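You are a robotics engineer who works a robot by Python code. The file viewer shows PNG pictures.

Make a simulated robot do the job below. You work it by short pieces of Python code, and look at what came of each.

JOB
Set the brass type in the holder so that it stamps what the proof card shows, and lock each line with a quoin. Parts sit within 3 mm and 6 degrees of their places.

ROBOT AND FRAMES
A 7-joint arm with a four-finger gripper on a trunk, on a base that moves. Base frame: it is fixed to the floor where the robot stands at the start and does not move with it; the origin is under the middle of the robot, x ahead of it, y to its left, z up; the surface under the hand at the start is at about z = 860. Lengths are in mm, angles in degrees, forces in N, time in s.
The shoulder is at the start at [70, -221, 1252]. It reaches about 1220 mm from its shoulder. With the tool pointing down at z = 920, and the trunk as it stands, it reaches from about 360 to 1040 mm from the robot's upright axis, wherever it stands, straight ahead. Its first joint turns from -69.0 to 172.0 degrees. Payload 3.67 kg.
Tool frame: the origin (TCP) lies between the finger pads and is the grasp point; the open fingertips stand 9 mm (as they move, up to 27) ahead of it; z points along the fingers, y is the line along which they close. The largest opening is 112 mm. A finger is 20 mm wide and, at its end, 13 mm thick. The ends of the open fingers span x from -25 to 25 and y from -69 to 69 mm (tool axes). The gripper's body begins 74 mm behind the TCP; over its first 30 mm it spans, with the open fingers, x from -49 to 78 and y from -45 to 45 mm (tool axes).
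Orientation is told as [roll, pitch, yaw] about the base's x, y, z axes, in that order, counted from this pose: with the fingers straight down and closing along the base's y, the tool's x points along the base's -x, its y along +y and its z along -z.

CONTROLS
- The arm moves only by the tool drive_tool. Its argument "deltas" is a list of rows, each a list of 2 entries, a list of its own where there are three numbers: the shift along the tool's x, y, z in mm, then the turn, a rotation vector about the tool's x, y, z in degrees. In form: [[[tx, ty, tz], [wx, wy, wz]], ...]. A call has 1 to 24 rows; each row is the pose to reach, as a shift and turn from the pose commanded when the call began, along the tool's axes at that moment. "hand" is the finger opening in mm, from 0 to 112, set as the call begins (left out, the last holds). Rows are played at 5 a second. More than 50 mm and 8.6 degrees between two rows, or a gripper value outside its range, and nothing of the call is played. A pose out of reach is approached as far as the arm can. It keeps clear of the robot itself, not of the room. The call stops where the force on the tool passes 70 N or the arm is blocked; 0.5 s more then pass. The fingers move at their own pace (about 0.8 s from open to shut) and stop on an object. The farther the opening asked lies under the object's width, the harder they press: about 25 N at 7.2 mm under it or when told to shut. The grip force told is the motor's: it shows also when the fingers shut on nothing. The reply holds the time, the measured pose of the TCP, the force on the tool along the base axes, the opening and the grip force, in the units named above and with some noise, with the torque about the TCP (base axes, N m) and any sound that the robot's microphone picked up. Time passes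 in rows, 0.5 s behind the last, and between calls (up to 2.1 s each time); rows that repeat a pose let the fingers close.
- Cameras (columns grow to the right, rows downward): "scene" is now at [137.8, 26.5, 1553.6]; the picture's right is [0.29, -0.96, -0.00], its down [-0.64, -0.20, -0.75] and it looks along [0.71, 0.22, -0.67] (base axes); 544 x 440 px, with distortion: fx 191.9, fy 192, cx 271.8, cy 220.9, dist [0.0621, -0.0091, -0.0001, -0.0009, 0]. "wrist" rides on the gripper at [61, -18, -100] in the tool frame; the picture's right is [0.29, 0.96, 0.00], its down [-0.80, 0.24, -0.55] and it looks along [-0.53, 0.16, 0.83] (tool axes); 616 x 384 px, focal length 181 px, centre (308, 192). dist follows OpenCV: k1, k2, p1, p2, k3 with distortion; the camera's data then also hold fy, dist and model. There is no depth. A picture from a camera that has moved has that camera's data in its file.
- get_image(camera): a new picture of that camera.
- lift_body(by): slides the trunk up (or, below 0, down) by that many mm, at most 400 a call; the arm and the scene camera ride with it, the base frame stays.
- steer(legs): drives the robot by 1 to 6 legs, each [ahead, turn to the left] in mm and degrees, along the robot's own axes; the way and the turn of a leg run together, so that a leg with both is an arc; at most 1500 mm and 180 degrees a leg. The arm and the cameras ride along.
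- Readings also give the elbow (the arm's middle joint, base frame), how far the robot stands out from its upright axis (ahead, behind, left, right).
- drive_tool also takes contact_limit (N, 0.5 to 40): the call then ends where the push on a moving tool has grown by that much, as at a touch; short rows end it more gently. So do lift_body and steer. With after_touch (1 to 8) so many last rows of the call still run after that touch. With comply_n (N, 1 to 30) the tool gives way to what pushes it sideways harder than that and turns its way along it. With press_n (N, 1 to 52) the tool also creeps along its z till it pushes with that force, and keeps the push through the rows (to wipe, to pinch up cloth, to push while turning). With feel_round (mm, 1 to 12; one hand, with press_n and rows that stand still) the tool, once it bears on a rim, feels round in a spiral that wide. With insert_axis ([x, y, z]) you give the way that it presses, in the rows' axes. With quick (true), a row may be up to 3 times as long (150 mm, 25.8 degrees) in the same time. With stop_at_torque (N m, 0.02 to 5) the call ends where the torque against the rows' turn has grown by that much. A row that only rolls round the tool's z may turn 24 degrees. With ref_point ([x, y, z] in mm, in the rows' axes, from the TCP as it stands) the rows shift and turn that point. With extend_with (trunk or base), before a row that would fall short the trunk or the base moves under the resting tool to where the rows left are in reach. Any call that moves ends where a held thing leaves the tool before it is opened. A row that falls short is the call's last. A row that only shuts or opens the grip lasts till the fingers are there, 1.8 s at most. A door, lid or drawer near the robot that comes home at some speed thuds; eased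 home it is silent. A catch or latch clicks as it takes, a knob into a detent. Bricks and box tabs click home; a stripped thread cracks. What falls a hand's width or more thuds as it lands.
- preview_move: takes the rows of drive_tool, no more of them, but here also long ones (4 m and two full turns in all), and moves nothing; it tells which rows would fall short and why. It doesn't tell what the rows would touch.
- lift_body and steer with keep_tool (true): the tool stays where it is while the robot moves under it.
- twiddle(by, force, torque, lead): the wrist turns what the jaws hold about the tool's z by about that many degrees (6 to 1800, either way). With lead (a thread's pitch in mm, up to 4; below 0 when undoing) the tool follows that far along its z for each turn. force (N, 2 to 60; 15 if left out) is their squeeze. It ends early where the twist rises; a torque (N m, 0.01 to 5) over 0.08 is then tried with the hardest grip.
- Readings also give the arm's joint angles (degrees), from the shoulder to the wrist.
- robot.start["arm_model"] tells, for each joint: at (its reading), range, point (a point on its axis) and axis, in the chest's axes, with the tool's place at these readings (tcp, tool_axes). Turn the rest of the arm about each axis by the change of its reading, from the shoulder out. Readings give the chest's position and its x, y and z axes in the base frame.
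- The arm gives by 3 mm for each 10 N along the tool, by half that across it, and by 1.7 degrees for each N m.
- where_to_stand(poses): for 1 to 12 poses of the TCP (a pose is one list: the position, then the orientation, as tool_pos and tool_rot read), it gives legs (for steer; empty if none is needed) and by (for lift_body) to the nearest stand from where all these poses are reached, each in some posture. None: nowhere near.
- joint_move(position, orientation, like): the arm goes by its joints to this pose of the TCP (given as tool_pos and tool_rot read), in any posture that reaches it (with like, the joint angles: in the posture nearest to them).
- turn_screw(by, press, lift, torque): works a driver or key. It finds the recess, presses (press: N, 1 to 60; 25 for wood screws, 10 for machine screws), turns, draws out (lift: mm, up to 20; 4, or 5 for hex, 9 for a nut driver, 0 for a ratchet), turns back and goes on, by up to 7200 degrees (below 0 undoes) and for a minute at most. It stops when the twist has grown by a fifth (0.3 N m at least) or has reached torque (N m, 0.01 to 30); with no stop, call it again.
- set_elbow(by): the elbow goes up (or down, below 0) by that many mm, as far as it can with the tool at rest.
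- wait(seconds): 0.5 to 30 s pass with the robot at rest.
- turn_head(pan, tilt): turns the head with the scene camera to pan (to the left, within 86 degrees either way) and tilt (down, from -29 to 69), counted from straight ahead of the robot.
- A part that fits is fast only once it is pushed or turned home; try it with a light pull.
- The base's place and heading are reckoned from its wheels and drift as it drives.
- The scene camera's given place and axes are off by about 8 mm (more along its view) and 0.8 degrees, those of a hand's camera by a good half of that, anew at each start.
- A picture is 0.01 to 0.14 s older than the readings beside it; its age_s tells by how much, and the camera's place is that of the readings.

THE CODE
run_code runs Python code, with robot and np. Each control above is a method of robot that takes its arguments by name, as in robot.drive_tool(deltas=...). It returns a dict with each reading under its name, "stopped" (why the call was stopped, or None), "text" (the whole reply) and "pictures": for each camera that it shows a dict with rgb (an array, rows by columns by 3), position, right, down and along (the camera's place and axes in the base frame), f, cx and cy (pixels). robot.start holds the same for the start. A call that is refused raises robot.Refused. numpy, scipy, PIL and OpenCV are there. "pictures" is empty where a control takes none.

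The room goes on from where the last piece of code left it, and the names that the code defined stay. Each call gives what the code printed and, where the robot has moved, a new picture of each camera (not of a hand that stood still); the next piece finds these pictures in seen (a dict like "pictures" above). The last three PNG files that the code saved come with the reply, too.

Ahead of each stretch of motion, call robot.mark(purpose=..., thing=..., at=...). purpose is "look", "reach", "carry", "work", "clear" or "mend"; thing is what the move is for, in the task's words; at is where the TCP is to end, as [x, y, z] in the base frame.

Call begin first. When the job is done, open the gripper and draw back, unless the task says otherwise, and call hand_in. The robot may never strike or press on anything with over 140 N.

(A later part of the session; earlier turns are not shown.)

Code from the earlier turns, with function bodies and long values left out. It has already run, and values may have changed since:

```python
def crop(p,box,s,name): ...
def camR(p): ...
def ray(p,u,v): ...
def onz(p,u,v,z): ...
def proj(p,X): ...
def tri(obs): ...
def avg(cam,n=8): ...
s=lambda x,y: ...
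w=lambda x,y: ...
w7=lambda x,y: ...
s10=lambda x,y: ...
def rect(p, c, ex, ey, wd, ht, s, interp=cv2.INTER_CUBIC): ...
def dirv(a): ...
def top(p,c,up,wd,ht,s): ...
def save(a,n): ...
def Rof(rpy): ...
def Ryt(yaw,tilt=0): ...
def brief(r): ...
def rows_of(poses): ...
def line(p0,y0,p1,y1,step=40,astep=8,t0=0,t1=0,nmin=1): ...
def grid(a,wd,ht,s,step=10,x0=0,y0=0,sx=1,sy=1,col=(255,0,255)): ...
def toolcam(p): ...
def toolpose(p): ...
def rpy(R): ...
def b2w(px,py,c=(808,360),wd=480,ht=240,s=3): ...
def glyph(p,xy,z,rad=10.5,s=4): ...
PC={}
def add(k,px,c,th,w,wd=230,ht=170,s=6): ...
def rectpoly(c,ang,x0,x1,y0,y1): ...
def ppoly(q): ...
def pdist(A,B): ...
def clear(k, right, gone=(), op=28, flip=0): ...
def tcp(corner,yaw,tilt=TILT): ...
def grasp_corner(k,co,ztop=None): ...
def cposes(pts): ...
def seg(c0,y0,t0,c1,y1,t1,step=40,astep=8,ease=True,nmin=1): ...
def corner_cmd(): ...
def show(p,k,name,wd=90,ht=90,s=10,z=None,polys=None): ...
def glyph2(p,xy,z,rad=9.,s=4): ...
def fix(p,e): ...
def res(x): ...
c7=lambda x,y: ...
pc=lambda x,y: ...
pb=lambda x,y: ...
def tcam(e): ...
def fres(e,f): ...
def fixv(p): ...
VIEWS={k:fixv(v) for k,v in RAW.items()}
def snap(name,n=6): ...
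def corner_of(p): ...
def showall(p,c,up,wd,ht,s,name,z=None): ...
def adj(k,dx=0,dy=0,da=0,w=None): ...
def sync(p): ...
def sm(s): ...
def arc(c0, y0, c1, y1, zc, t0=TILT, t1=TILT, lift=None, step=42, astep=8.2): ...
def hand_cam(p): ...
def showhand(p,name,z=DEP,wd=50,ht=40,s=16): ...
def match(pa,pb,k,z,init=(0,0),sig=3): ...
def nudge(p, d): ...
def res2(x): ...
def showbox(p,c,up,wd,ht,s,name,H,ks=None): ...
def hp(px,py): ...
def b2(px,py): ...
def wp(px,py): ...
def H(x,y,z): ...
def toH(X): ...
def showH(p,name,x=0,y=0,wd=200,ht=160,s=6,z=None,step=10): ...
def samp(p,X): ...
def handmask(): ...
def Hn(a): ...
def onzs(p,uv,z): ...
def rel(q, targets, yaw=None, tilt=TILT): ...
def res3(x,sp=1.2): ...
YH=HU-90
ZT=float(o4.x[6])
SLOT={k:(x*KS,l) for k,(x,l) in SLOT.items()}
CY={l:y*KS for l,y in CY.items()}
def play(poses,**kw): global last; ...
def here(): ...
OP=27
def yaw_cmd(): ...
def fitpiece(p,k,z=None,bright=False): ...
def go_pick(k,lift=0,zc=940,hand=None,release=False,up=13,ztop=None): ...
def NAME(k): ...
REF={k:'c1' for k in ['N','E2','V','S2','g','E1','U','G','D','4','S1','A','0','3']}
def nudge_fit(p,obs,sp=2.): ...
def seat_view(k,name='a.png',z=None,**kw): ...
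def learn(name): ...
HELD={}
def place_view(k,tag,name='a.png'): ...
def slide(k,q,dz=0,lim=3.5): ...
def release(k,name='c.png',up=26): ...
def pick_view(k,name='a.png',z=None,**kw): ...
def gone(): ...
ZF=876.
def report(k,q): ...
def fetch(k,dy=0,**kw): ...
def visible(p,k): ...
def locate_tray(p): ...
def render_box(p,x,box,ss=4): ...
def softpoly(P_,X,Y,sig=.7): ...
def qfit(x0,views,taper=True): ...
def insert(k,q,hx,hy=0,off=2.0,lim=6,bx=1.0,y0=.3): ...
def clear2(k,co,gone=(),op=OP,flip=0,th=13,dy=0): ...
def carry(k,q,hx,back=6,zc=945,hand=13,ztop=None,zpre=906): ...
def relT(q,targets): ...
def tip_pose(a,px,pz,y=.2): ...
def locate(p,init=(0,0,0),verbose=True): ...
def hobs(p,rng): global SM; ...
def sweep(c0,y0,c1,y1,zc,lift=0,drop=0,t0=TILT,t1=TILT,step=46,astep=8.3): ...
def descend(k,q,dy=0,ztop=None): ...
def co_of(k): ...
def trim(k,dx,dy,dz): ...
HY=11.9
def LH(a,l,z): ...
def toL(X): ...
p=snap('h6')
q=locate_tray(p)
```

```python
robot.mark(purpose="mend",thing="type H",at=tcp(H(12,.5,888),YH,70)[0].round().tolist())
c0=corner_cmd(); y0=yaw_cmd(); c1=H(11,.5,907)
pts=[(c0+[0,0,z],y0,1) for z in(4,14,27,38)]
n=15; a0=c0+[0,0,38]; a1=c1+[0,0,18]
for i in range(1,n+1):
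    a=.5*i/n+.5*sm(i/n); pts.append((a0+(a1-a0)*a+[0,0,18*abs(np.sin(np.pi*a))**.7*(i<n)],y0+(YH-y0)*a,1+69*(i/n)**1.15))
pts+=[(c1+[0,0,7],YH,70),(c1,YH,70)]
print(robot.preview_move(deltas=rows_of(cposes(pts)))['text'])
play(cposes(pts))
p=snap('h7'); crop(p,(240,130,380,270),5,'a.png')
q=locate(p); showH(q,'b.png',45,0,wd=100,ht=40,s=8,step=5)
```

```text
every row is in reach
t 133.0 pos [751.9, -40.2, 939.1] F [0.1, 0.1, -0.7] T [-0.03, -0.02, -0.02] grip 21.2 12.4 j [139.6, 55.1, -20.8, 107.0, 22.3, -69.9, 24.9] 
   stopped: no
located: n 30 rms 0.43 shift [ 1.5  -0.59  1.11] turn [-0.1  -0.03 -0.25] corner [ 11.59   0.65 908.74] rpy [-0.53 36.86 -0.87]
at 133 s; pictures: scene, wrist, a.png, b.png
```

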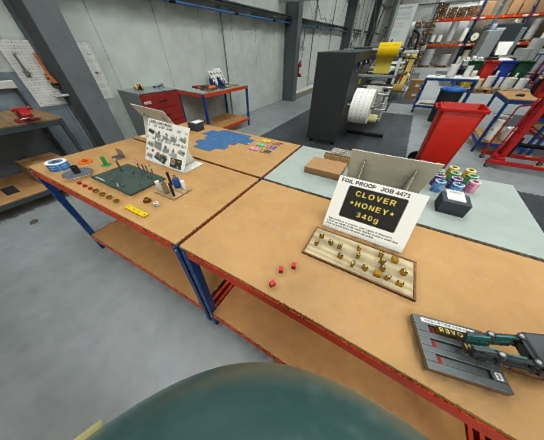

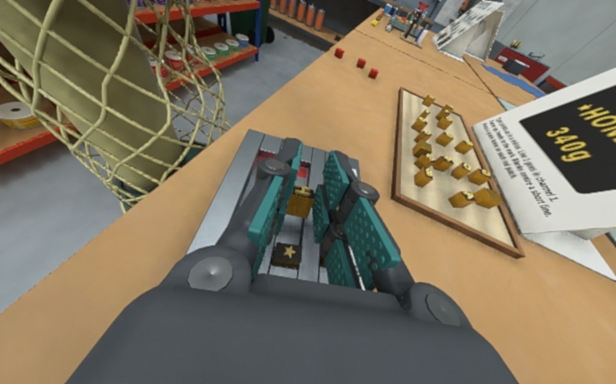

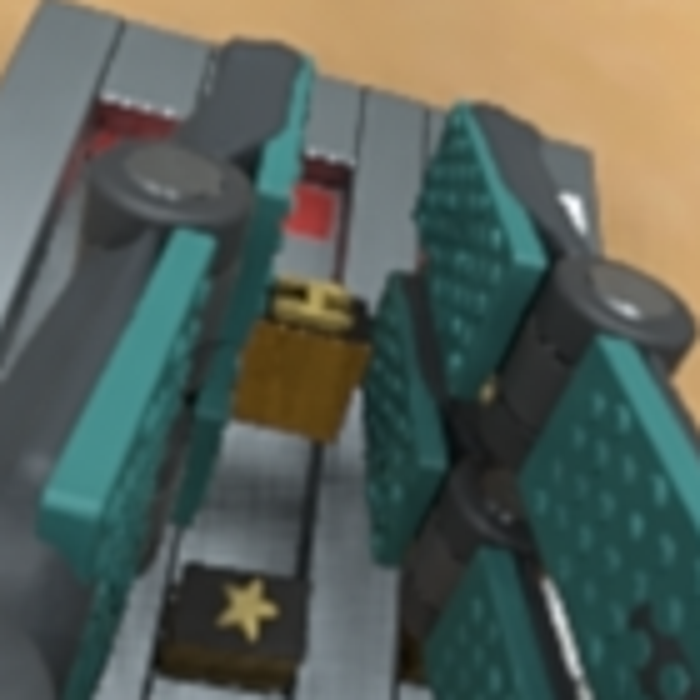

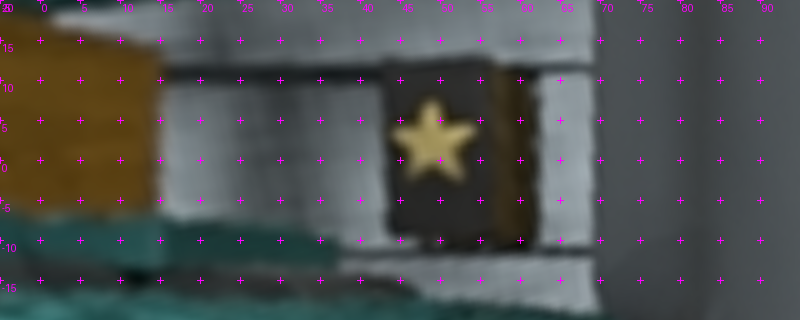

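```python
play(relT(q,[(H(11.6,.75,z),70) for z in(902,898.5,896,893.5,891,889,887.8)]),contact_limit=4)
p=snap('h8'); q=locate(p); showH(q,'b.png',35,0,wd=90,ht=40,s=8,step=5)
```

```text
t 134.7 pos [751.8, -41.2, 918.5] F [0.9, 0.0, 2.5] T [-0.01, 0.01, -0.01] grip 21.2 12.0 j [136.5, 56.3, -18.7, 105.8, 22.0, -69.2, 24.2] 
   stopped: no
located: n 47 rms 0.44 shift [ 1.05 -0.78  0.76] turn [-0.14 -0.1  -0.23] corner [ 11.51  -0.12 887.  ] rpy [-0.34 36.86 -0.68]
at 135 s; pictures: scene, wrist, b.png
```

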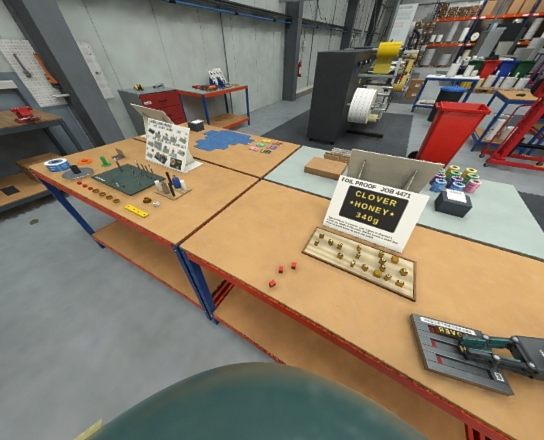

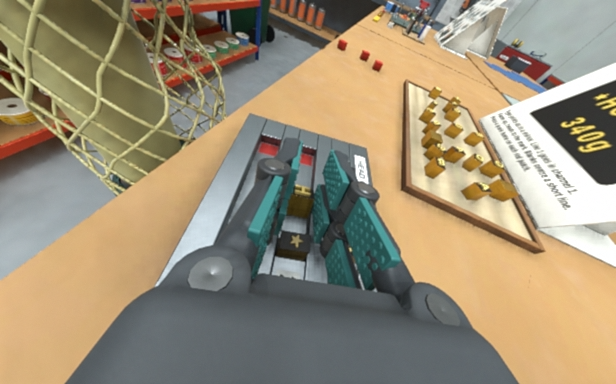

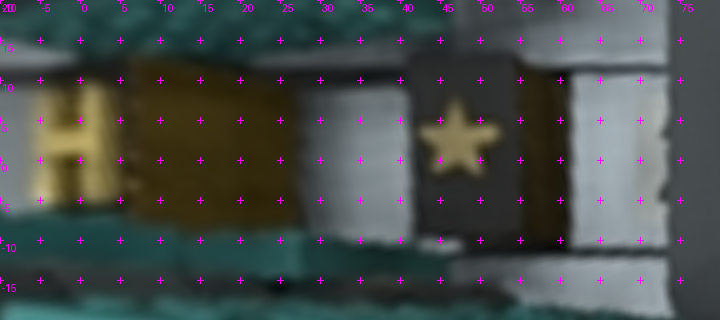

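```python
robot.mark(purpose="clear",thing="type H",at=tcp(H(20,0,918),YH)[0].round().tolist())
c0=corner_cmd(); yw=yaw_cmd()
pts=[(c0,yw,70),(c0+[0,0,1],yw,70),(c0+[0,0,7],yw,70),(c0+[0,0,18],yw,68)]+[(c0+[0,0,18+13*sm(i/6)]+Hn((10*i/6,0)),yw,68-35*i/6) for i in range(1,7)]
play(cposes(pts),hand=OP)
p=snap('h9'); q=locate(p)
showH(q,'a.png',30,10,wd=80,ht=50,s=10,step=5,z=897)
```

```text
t 137.4 pos [743.8, -32.6, 951.5] F [0.4, -0.5, -0.3] T [0.04, 0.01, -0.01] grip 26.5 0.1 j [147.5, 34.2, -27.4, 121.8, 22.7, -38.7, 27.3] 
   stopped: no
located: n 69 rms 0.20 shift [-0.17  0.14  0.36] turn [-0.01 -0.08 -0.04] corner [ 20.25  -0.87 918.8 ] rpy [-0.39  0.09 -0.37]
at 137 s; pictures: scene, wrist, a.png
```

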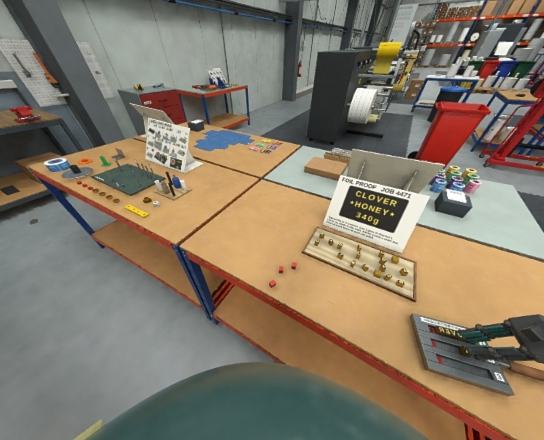

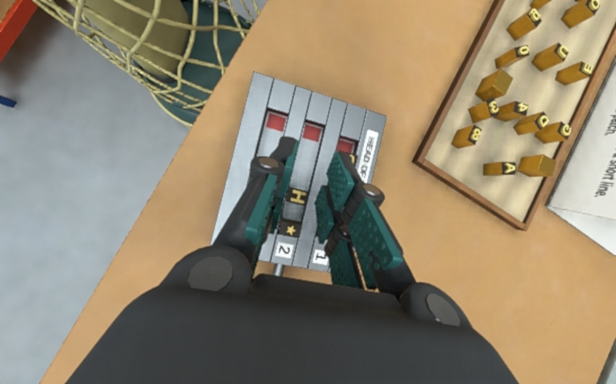

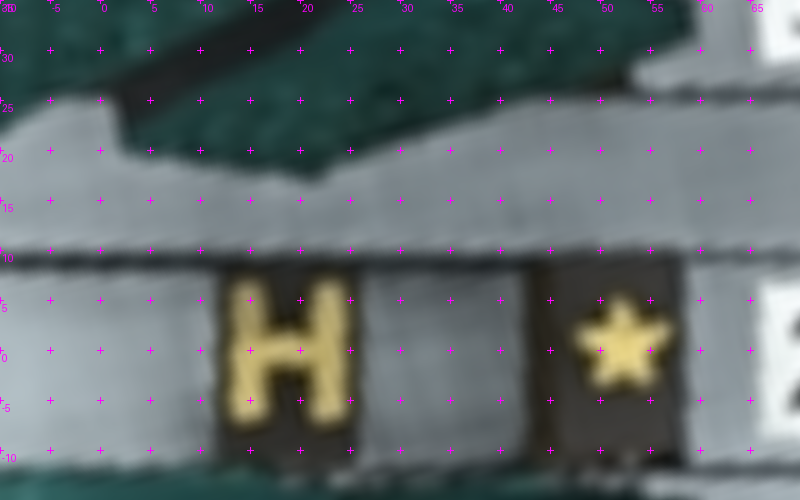

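```python
sync(p); OP=28.5; PC['H']['gone']=True
if 'U' in REF: REF.pop('U')
def fetch(k,dy=0,hand=None,**kw):
    go_pick(k,up=17,hand=hand); q,ok=pick_view(k,**kw); cl=clear2(k,co_of(k),gone(),op=OP,dy=dy); print('fit ok',ok,'clearance',cl)
    if ok and cl[0]>1.5: descend(k,q,dy); q=seat_view(k,'b.png')
    return q
def learn(name):
    p=VIEWS[name]
    for k in PC:
        if k[0] in'BQ' or PC[k].get('gone') or not visible(p,k): continue
        def cost(v): 
            d=VIEWS[v]['position']-np.r_[PC[k]['xy'],ZT]; return np.linalg.norm(d)+.5*np.linalg.norm(d[:2])
        if k not in REF or cost(name)<cost(REF[k])-20: REF[k]=name
OP=29.6
q=fetch('O2',hand=OP)
```

```text
t 140.9 pos [779.3, 430.9, 944.1] F [0.3, 0.2, -0.5] T [0.02, -0.01, 0.0] grip 29.7 0.0 j [127.0, 9.1, 9.2, 101.4, 50.3, -24.7, 59.9] 
   stopped: no
tray located by ['N', 'O2', 'F'] rms 0.06 [ 0.75  0.11 -0.55 -0.   -0.   -0.06]
O2 moved [-0.44  0.68] turn 1.7 width seen 16.5 [0.1 0.1 0.3 0.1] [0.1 0.1 0.2 0.1] [0.3 0.  0. ] | corner rel [  1.12   0.74 907.86] vs cmd [ 0.33  0.81 -0.01]
fit ok True clearance (16.7, 'S2')
t 142.1 pos [777.7, 430.6, 915.4] F [-0.1, 0.0, -0.6] T [-0.04, -0.07, 0.01] grip 29.7 0.1 j [124.0, 9.9, 10.2, 100.2, 49.8, -23.9, 57.6] 
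   stopped: no
tray located by ['N', 'O2', 'F', 'Y'] rms 0.05 [ 2.4  -2.22 -0.71  0.    0.01 -0.09]
corner rel [ 1.48 -1.21 11.49] want 1.0 10.8 yaw err -0.1
at 142 s; pictures: scene, wrist, a.png, b.png
```

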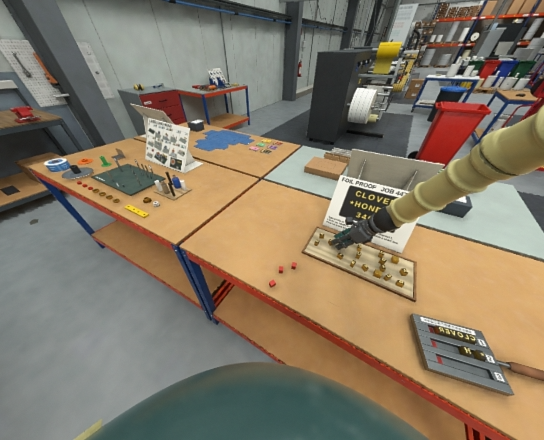

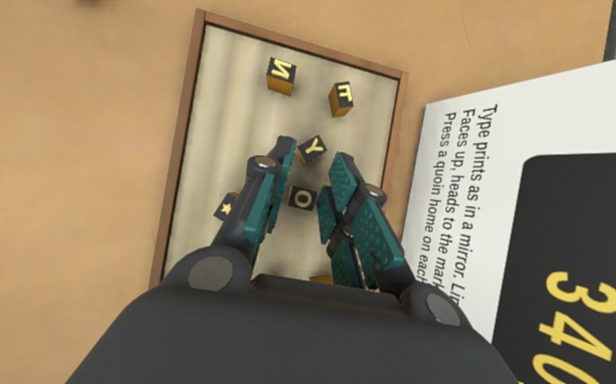

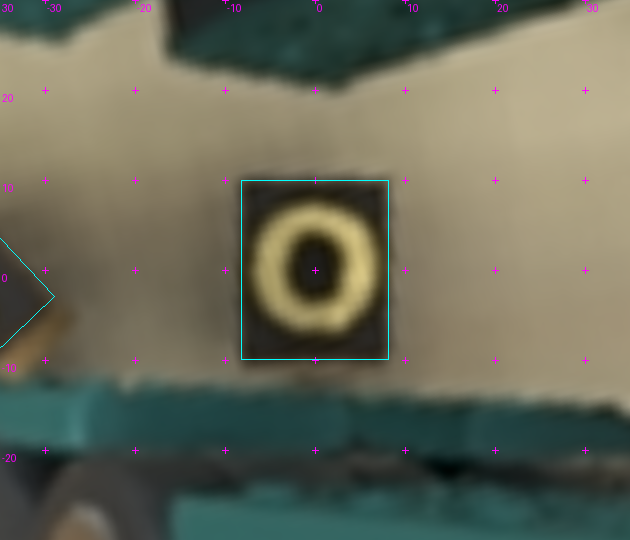

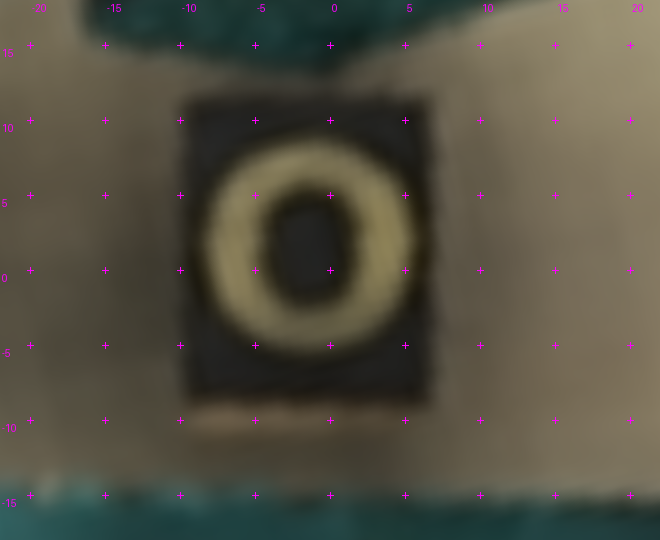

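```python
def grab(k,hand=17,name='b.png'):
    r=play([here()],hand=hand)
    if r['grip_width']>23.5 or r['grip_force']<8: r=play([here()])
    p=snap('held'+k); showhand(p,name,z=HELD.get('dep',11)-1.6,wd=36,ht=30,s=14)
    return 19.5<r['grip_width']<23.5 and r['grip_force']>8
def carry(k,q,hx,back=6,zc=945,ztop=None,zpre=906,at=None,hand=17):
    cc,_=corner_of(q); HELD['dep']=(ztop or ZT)-cc[2]; HELD['x']=hx
    x,l=SLOT[k]; tgt=H((x-back if at is None else at)-hx,CY[l],zpre); o=PC[k]
    if not grab(k,hand): print('GRIP NOT CONFIRMED'); return False
    robot.mark(purpose="carry",thing=NAME(k),at=tcp(H(x-hx,CY[l],887),YH)[0].round().tolist())
    P_=cposes(sweep(corner_cmd(),yaw_cmd(),tgt,YH,zc,lift=36,drop=18))
    while P_:
        r=play(P_[:24]); P_=P_[24:]
        if r['stopped']: return False
    o['gone']=True; return True
if carry('O2',q,-1.55,at=-3): 
    SLOT['O2']=(0,2); q=place_view('O2','over'); SLOT['O2']=(23.2,2)
```

```text
t 142.8 pos [778.1, 430.5, 915.0] F [-0.2, -0.2, 1.2] T [0.05, 0.06, 0.01] grip 20.9 12.2 j [124.0, 9.9, 10.1, 100.1, 49.8, -24.1, 57.7] 
   stopped: no
    ['mean force: [0.19, -0.35, 0.18]']
t 147.0 pos [730.3, -16.2, 939.8] F [0.0, -0.2, -0.8] T [-0.01, 0.03, 0.0] grip 20.9 11.5 j [146.7, 35.6, -24.8, 123.5, 22.0, -34.7, 28.3] 
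   stopped: no
located: n 66 rms 0.18 shift [-0.95  0.09  0.47] turn [-0.05 -0.07 -0.11] corner [ -0.46   0.16 905.97] rpy [ 0.49 -0.26  0.47]
at 147 s; pictures: scene, wrist, b.png, a.png
```

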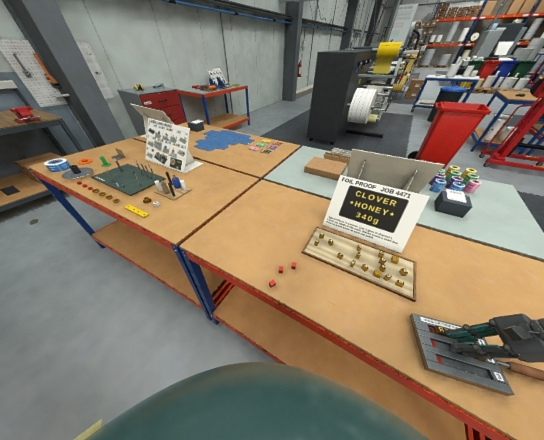

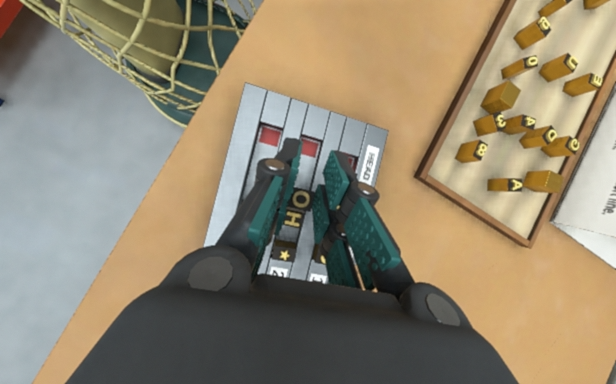

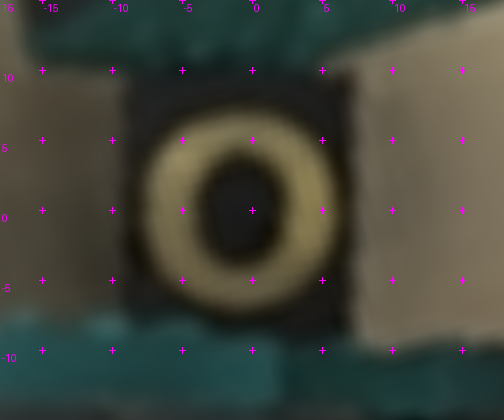

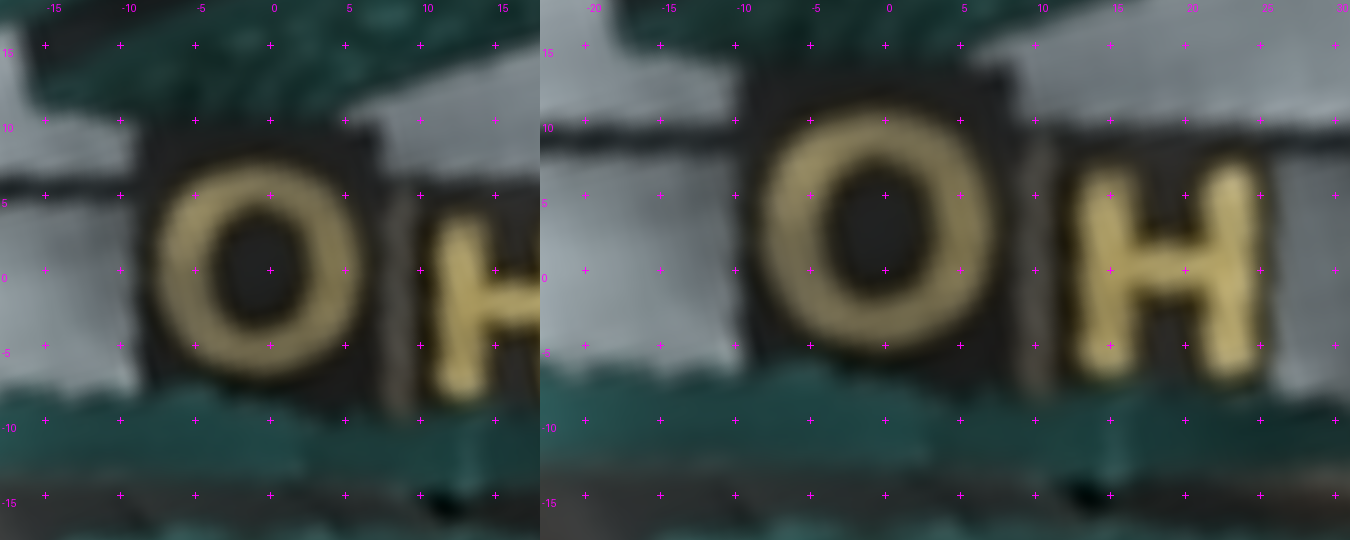

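```python
HELD['x']=-.85; zs=ZF+22-HELD['dep']; y=.6
yw=yaw_cmd()-.3
play(rel(q,[H(-.5,y,zs+13),H(-.5,y,zs+9.5),H(-.5,y,zs+6.5),H(.5,y,zs+3),H(3,y,zs+1.3),H(7,y,zs+1.2),H(12,y,zs+1.2),H(17,y,zs+1.2),H(21,y,zs+1.2)],yaw=yw),contact_limit=7)
q=place_view('O2','in'); report('O2',q)
```

```text
t 149.2 pos [744.5, -30.4, 922.2] F [-4.1, -1.9, 0.1] T [-0.07, 0.15, 0.0] grip 20.9 12.4 j [144.7, 37.4, -25.2, 120.9, 21.4, -35.5, 27.5] 
   stopped: no
located: n 70 rms 0.19 shift [-0.86  0.82  0.17] turn [ 0.02 -0.18 -0.07] corner [ 20.01   0.7  887.65] rpy [ 0.23 -0.09 -0.13]
O2 centre now 19.2 want 23.2, y off 0.7, bottom 877.1
at 149 s; pictures: scene, wrist, a.png
```

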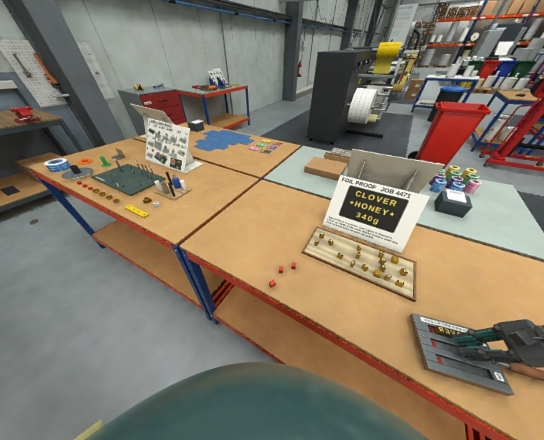

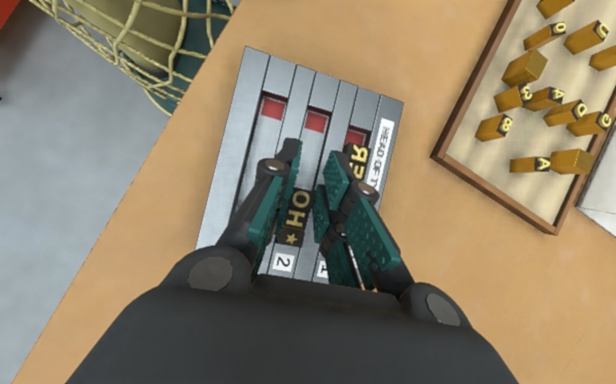

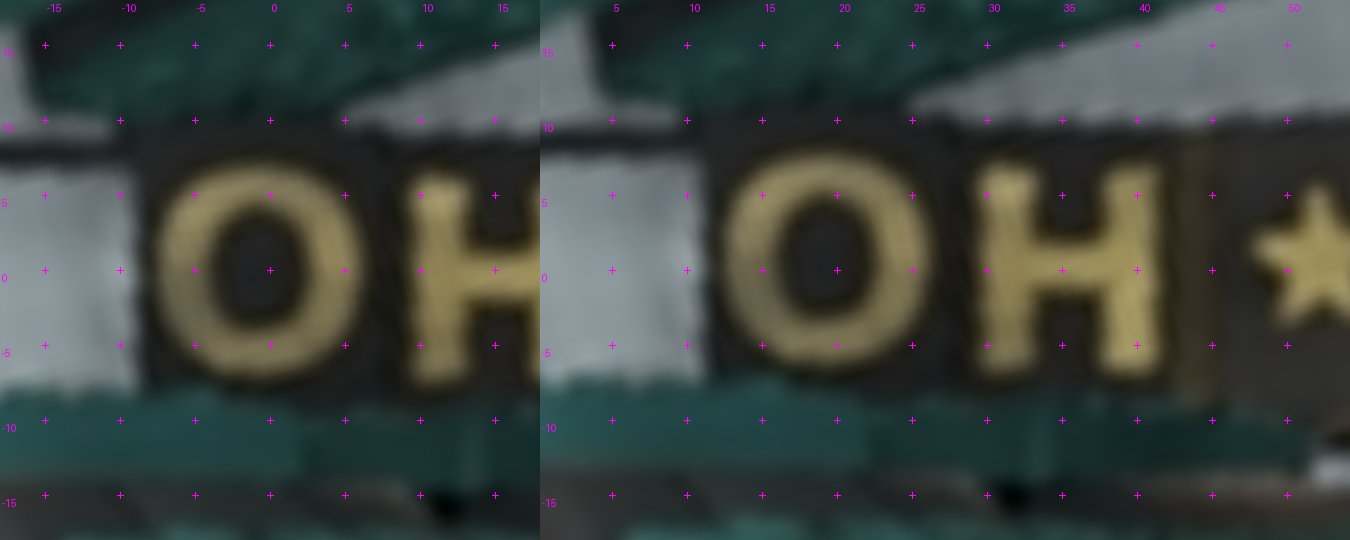

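```python
play(rel(q,[H(21,0,887.4),H(22.3,-.1,887.2),H(23.4,-.1,887),H(24.3,-.1,886.9)]),contact_limit=6)
q=place_view('O2','set'); report('O2',q)
```

```text
t 150.7 pos [744.8, -33.9, 920.3] F [-0.8, 1.3, 1.9] T [0.01, 0.1, 0.01] grip 20.9 12.1 j [144.8, 37.6, -25.5, 120.8, 21.3, -35.5, 27.3] 
   stopped: stopped in row 4: the force on the tool changed by as much as was asked; the commanded pos
located: n 70 rms 0.18 shift [-0.54 -1.21  1.41] turn [-0.02 -0.18 -0.11] corner [ 22.59   0.58 887.27] rpy [ 0.48 -0.07 -0.06]
O2 centre now 21.7 want 23.2, y off 0.6, bottom 876.8
at 151 s; pictures: scene, wrist, a.png
```

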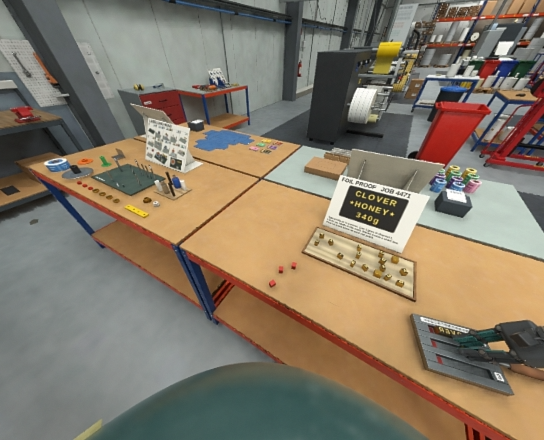

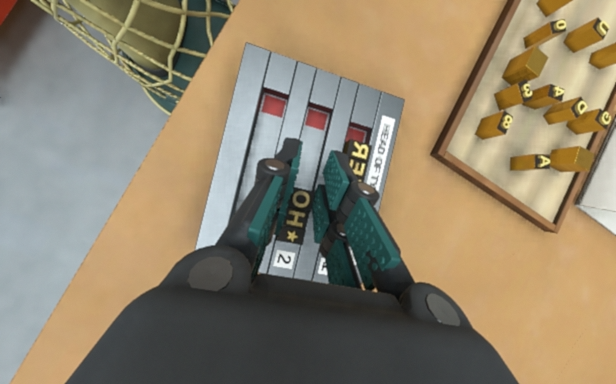

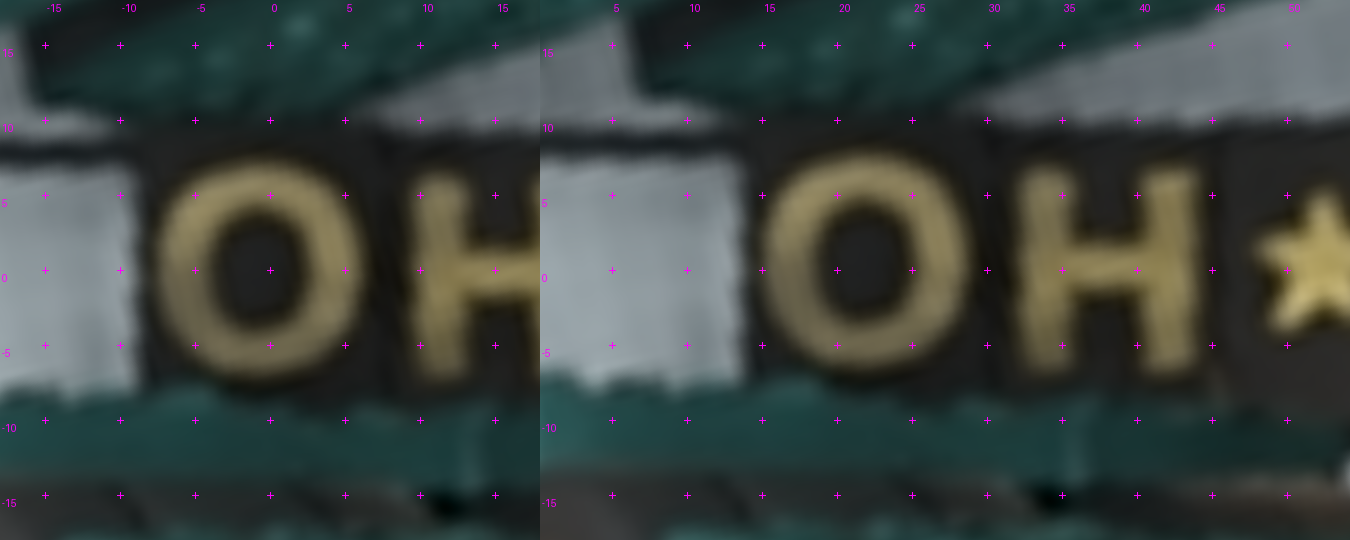

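```python
play(rel(q,[H(23.2,.4,887.5),H(23.9,.3,887.5),H(24.6,.3,887.5)]),contact_limit=5)
q=place_view('O2','set2'); report('O2',q)
```

```text
t 151.5 pos [746.2, -34.9, 921.1] F [-1.4, 1.4, 1.4] T [0.03, 0.04, -0.05] grip 20.9 11.9 j [145.0, 37.7, -25.7, 120.7, 21.3, -35.6, 27.1] 
   stopped: no
located: n 72 rms 0.18 shift [-0.16  0.26  1.12] turn [ 0.02 -0.21 -0.11] corner [ 23.8   -0.03 887.39] rpy [ 0.57 -0.1  -0.  ]
O2 centre now 22.9 want 23.2, y off -0.0, bottom 876.9
at 152 s; pictures: scene, wrist, a.png
```

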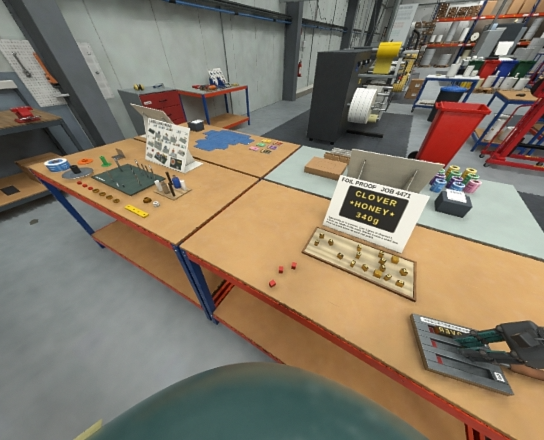

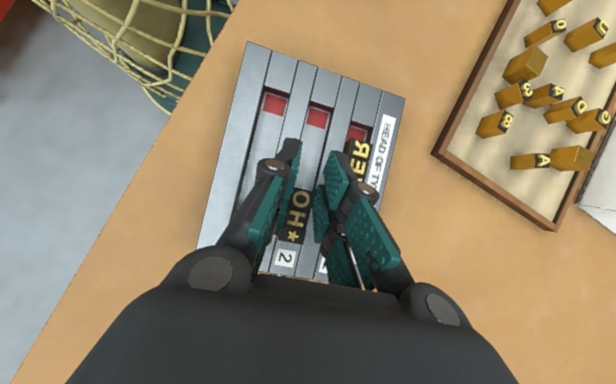

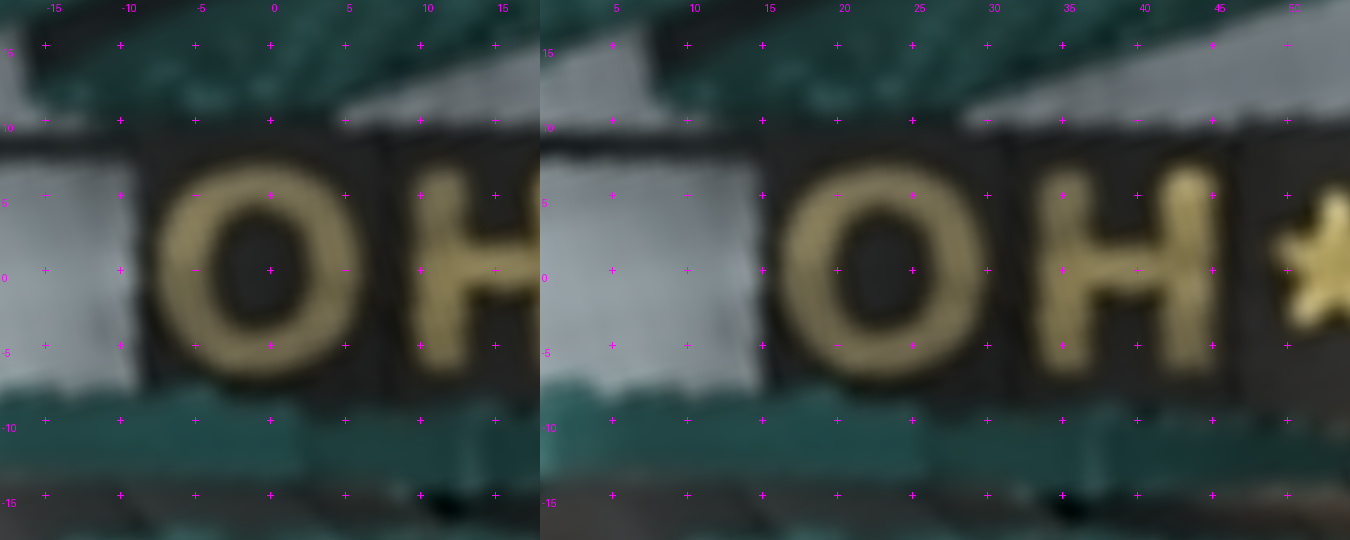

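```python
OP=28.5
def insert(k,q,hx,hy=0,off=2.2,lim=6,bx=.9,y0=.35):
    HELD['x']=hx; x,l=SLOT[k]; x+=bx-hx; c=toH(corner_of(q)[0]); y=CY[l]-hy+y0; y-=np.clip(.4*(c[1]-y),-.3,.3); zs=ZF+22-HELD['dep']
    yw=yaw_cmd()-np.clip(corner_of(q)[1][2]-YH,-1.5,1.5)*.6
    return play(rel(q,[H(x-off,y,zs+13),H(x-off,y,zs+9.5),H(x-off,y,zs+6.5),H(x-1.2,y,zs+3.5),H(x-.2,y,zs+1.5),H(x,y,zs)],yaw=yw),contact_limit=lim)
PC['N']['w']=15
release('O2'); q=fetch('N')
```

```text
t 152.8 pos [746.5, -34.7, 946.9] F [0.4, 0.2, 0.6] T [-0.03, -0.01, 0.0] grip 28.6 0.0 j [147.7, 35.8, -27.2, 121.5, 21.3, -37.5, 27.9] 
   stopped: no
located: n 70 rms 0.20 shift [ 0.52 -0.25  0.66] turn [-0.02 -0.09 -0.1 ] corner [ 24.05   0.   913.05] rpy [ 0.54 -0.09 -0.1 ]
t 156.5 pos [707.7, 506.6, 947.0] F [0.2, 0.2, 0.0] T [0.02, -0.01, 0.01] grip 28.6 0.0 j [126.5, 2.8, 15.0, 101.0, 51.2, -21.6, 63.7] 
   stopped: no
tray: too few []
N moved [-0.31  2.01] turn -1.2 width seen 14.9 [-0.3  0.   0.1 -0.1] [-0.3  0.   0.1 -0.2] [ 0.   0.2 -0.1] | corner rel [  0.38  -0.47 911.44] vs cmd [-0.75  1.79  3.57]
fit ok True clearance (17.5, 'F')
t 157.5 pos [708.1, 506.6, 913.5] F [-0.2, -0.3, 0.6] T [-0.02, -0.02, -0.02] grip 28.6 0.0 j [123.0, 4.1, 16.4, 100.2, 52.1, -18.3, 61.8] 
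   stopped: no
tray: too few ['N']
corner rel [ 1.14 -0.9  12.54] want 0.3 10.8 yaw err -0.0
at 158 s; pictures: scene, wrist, c.png, a.png, b.png
```

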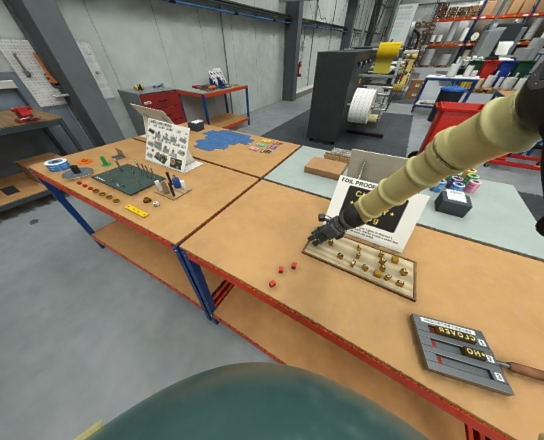

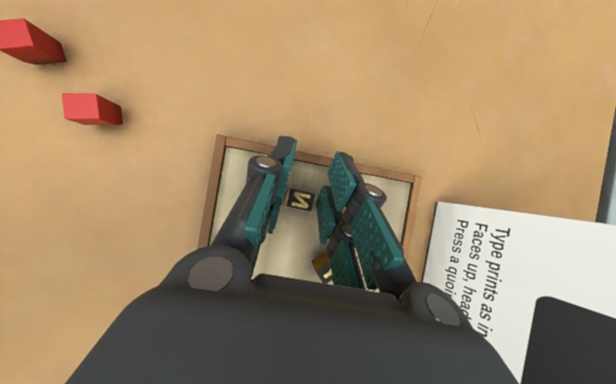

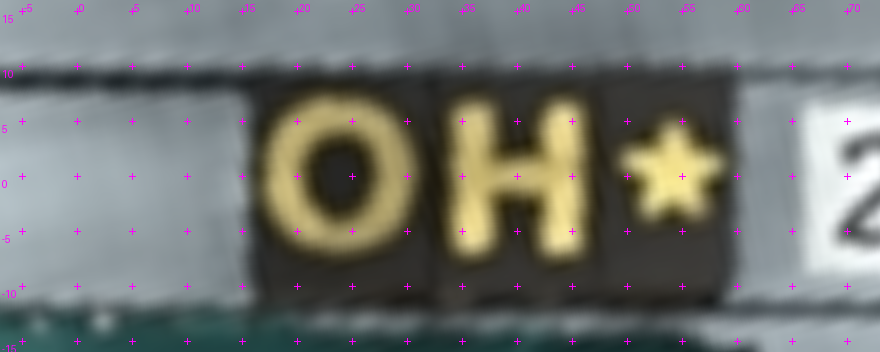

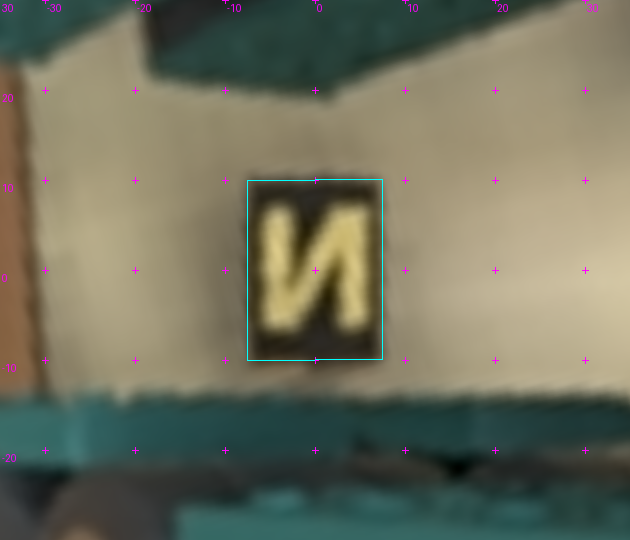

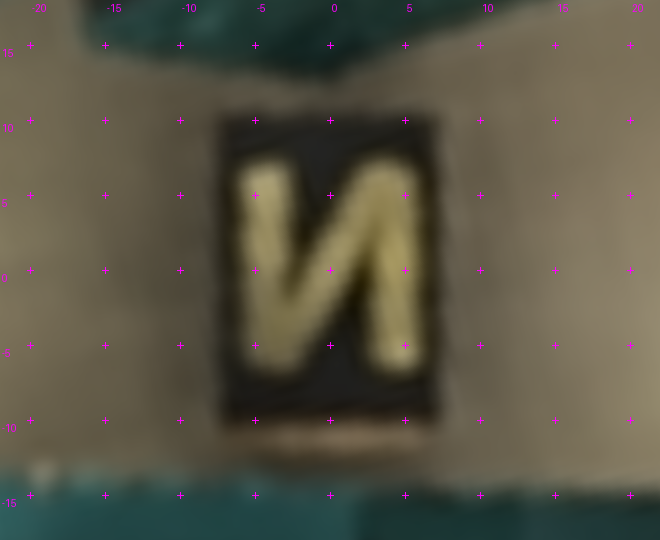

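```python
def insert(k,q,hx,hy=0,off=2.2,lim=6,bx=.9,y0=.35):
    HELD['x']=hx; x,l=SLOT[k]; x+=bx-hx; c=toH(corner_of(q)[0]); y=CY[l]-hy+y0; y-=np.clip(.4*(c[1]-y),-.3,.3); zs=ZF+22-HELD['dep']; ze=max(zs,886.5)
    yw=yaw_cmd()-np.clip(corner_of(q)[1][2]-YH,-1.5,1.5)*.6
    return play(rel(q,[H(x-off,y,zs+13),H(x-off,y,zs+9.5),H(x-off,y,zs+6.5),H(x-1.2,y,ze+3),H(x-.2,y,ze+1.3),H(x,y,ze)],yaw=yw),contact_limit=lim)
SLOT.update({'N':(7.3,2),'E1':(-7.7,2),'Y':(-22.4,2),'S2':(-36.4,2)})
if carry('N',q,0.,back=6): q=place_view('N','over')
```

```text
t 158.6 pos [708.0, 506.4, 913.5] F [-0.1, 0.7, 1.3] T [0.0, 0.03, 0.0] grip 21.3 12.4 j [123.0, 4.2, 16.4, 100.2, 52.1, -18.3, 61.8] 
   stopped: no
    ['mean force: [0.09, -0.06, 0.26]']
t 163.6 pos [733.2, -13.9, 942.2] F [0.4, 0.3, -1.2] T [-0.02, -0.02, 0.0] grip 21.3 12.6 j [147.0, 35.8, -24.7, 123.2, 21.4, -35.0, 29.2] 
   stopped: no
located: n 66 rms 0.17 shift [-0.37  0.58  0.78] turn [-0.09 -0.08 -0.21] corner [  0.82   2.62 907.57] rpy [ 0.45 -0.15  0.2 ]
at 164 s; pictures: scene, wrist, b.png, a.png
```

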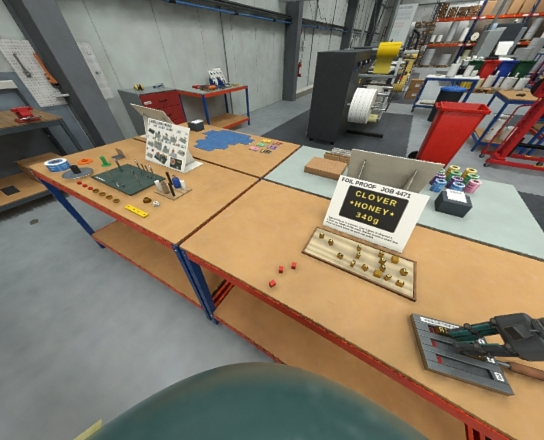

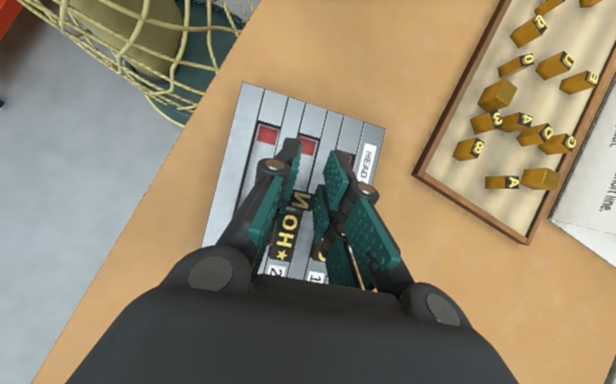

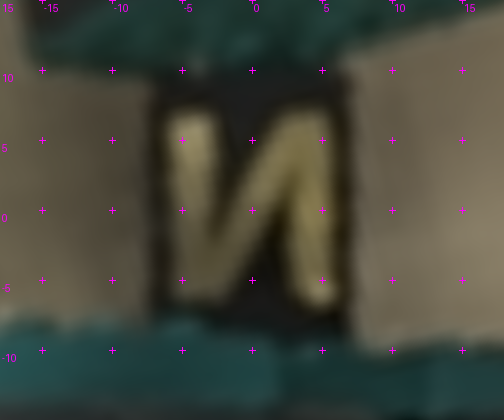

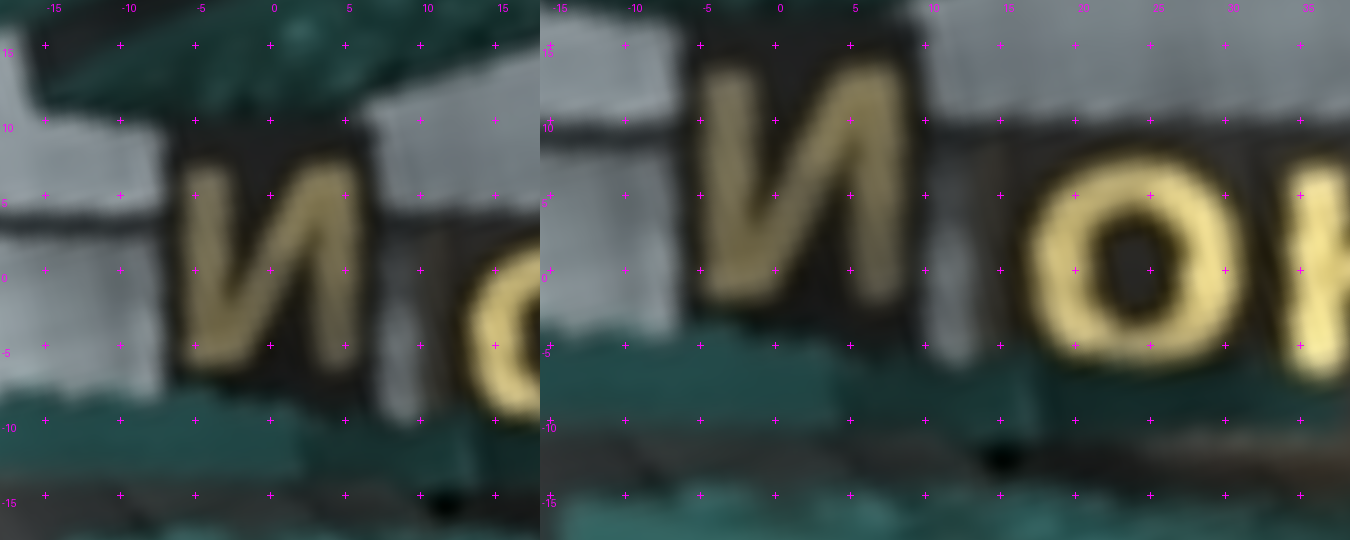

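```python
SLOT['N']=(7.7,2)
insert('N',q,0.05); q=place_view('N','in'); report('N',q)
```

```text
t 165.2 pos [735.3, -22.3, 920.4] F [2.2, 2.3, -0.4] T [0.11, -0.1, -0.03] grip 21.3 11.9 j [145.2, 37.8, -24.4, 122.2, 21.0, -33.9, 28.0] 
   stopped: no
located: n 68 rms 0.18 shift [-0.18 -1.25  0.96] turn [-0.   -0.13 -0.06] corner [  8.07  -0.1  887.38] rpy [ 0.72 -0.04  0.29]
N centre now 8.1 want 7.7, y off -0.1, bottom 877.9
at 165 s; pictures: scene, wrist, a.png
```

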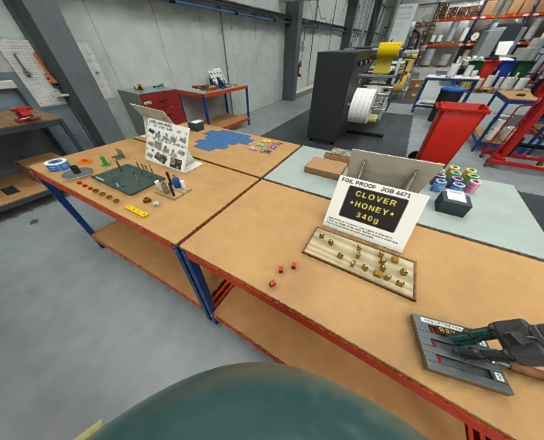

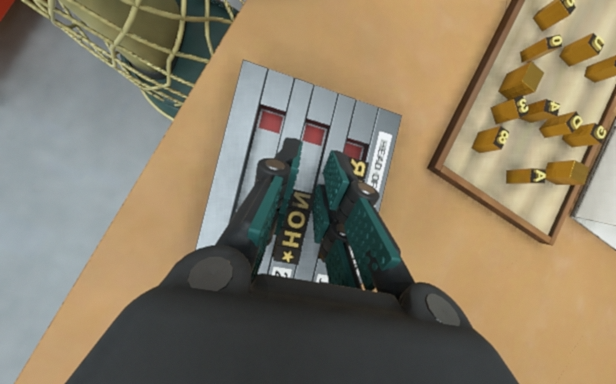

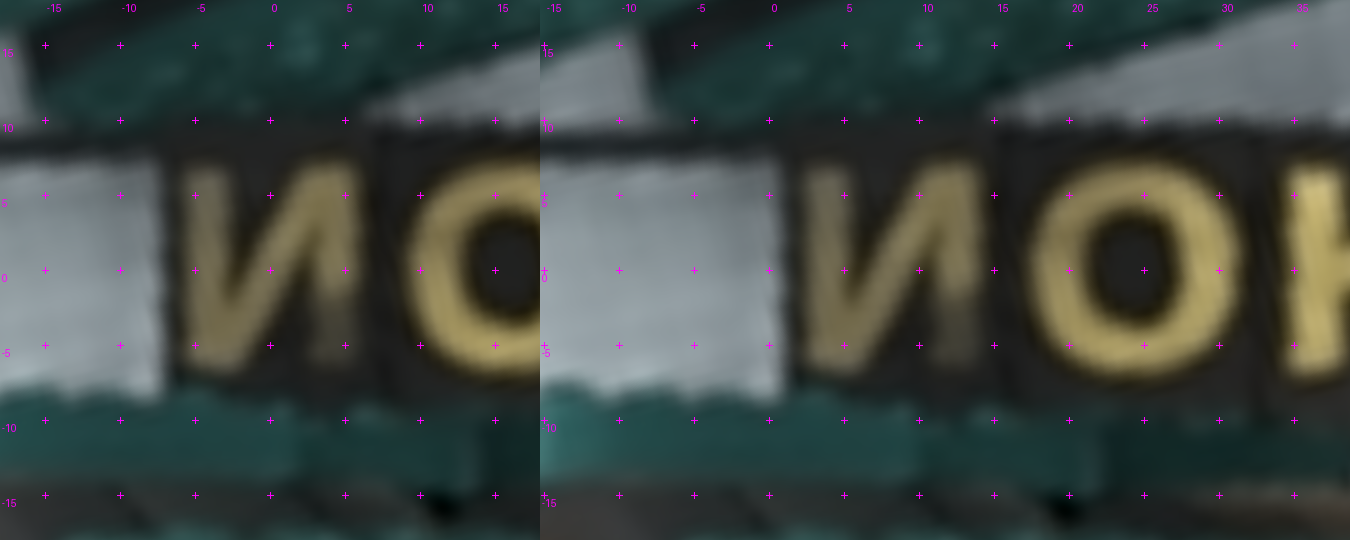

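```python
SLOT.update({'E1':(-7.2,2),'Y':(-22.0,2),'S2':(-36.0,2)})
release('N'); q=fetch('E1')
```

```text
t 166.6 pos [734.0, -22.8, 947.2] F [-1.0, 0.5, -0.3] T [0.0, 0.0, 0.01] grip 28.4 0.0 j [148.1, 35.8, -26.0, 123.2, 21.1, -35.8, 28.8] 
   stopped: no
located: n 67 rms 0.16 shift [-1.03  0.71  2.25] turn [-0.04 -0.12 -0.15] corner [  7.47  -1.81 914.1 ] rpy [ 0.74 -0.03  0.24]
t 169.9 pos [838.6, 375.6, 945.7] F [-0.5, 0.3, -0.4] T [-0.02, 0.0, -0.01] grip 28.4 0.2 j [124.8, 12.1, 3.9, 92.4, 35.4, -41.8, 54.1] 
   stopped: no
tray located by ['S2', 'g', '0', '3', 'F', 'Y'] rms 0.06 [ 1.09 -0.26 -0.5   0.02 -0.01 -0.1 ]
E1 moved [-0.35  0.63] turn -0.8 width seen 13.7 [ 0.   0.3  0.2 -0.2] [0.1 0.1 0.  0.1] [-0.1  0.   0. ] | corner rel [ -1.06   1.73 909.55] vs cmd [0.69 2.16 1.67]
fit ok True clearance (6.5, 'U')
t 170.8 pos [838.3, 374.5, 916.9] F [-0.5, 0.1, 0.2] T [-0.02, 0.0, 0.0] grip 28.4 0.0 j [122.4, 12.8, 4.8, 92.3, 36.4, -39.2, 53.3] 
   stopped: no
tray located by ['S2', 'g', 'E1', '0', 'F', 'Y'] rms 0.07 [-0.1   0.52 -0.23 -0.   -0.01 -0.01]
corner rel [-1.45 -0.37 10.25] want -0.4 10.8 yaw err -0.1
at 171 s; pictures: scene, wrist, c.png, a.png, b.png
```

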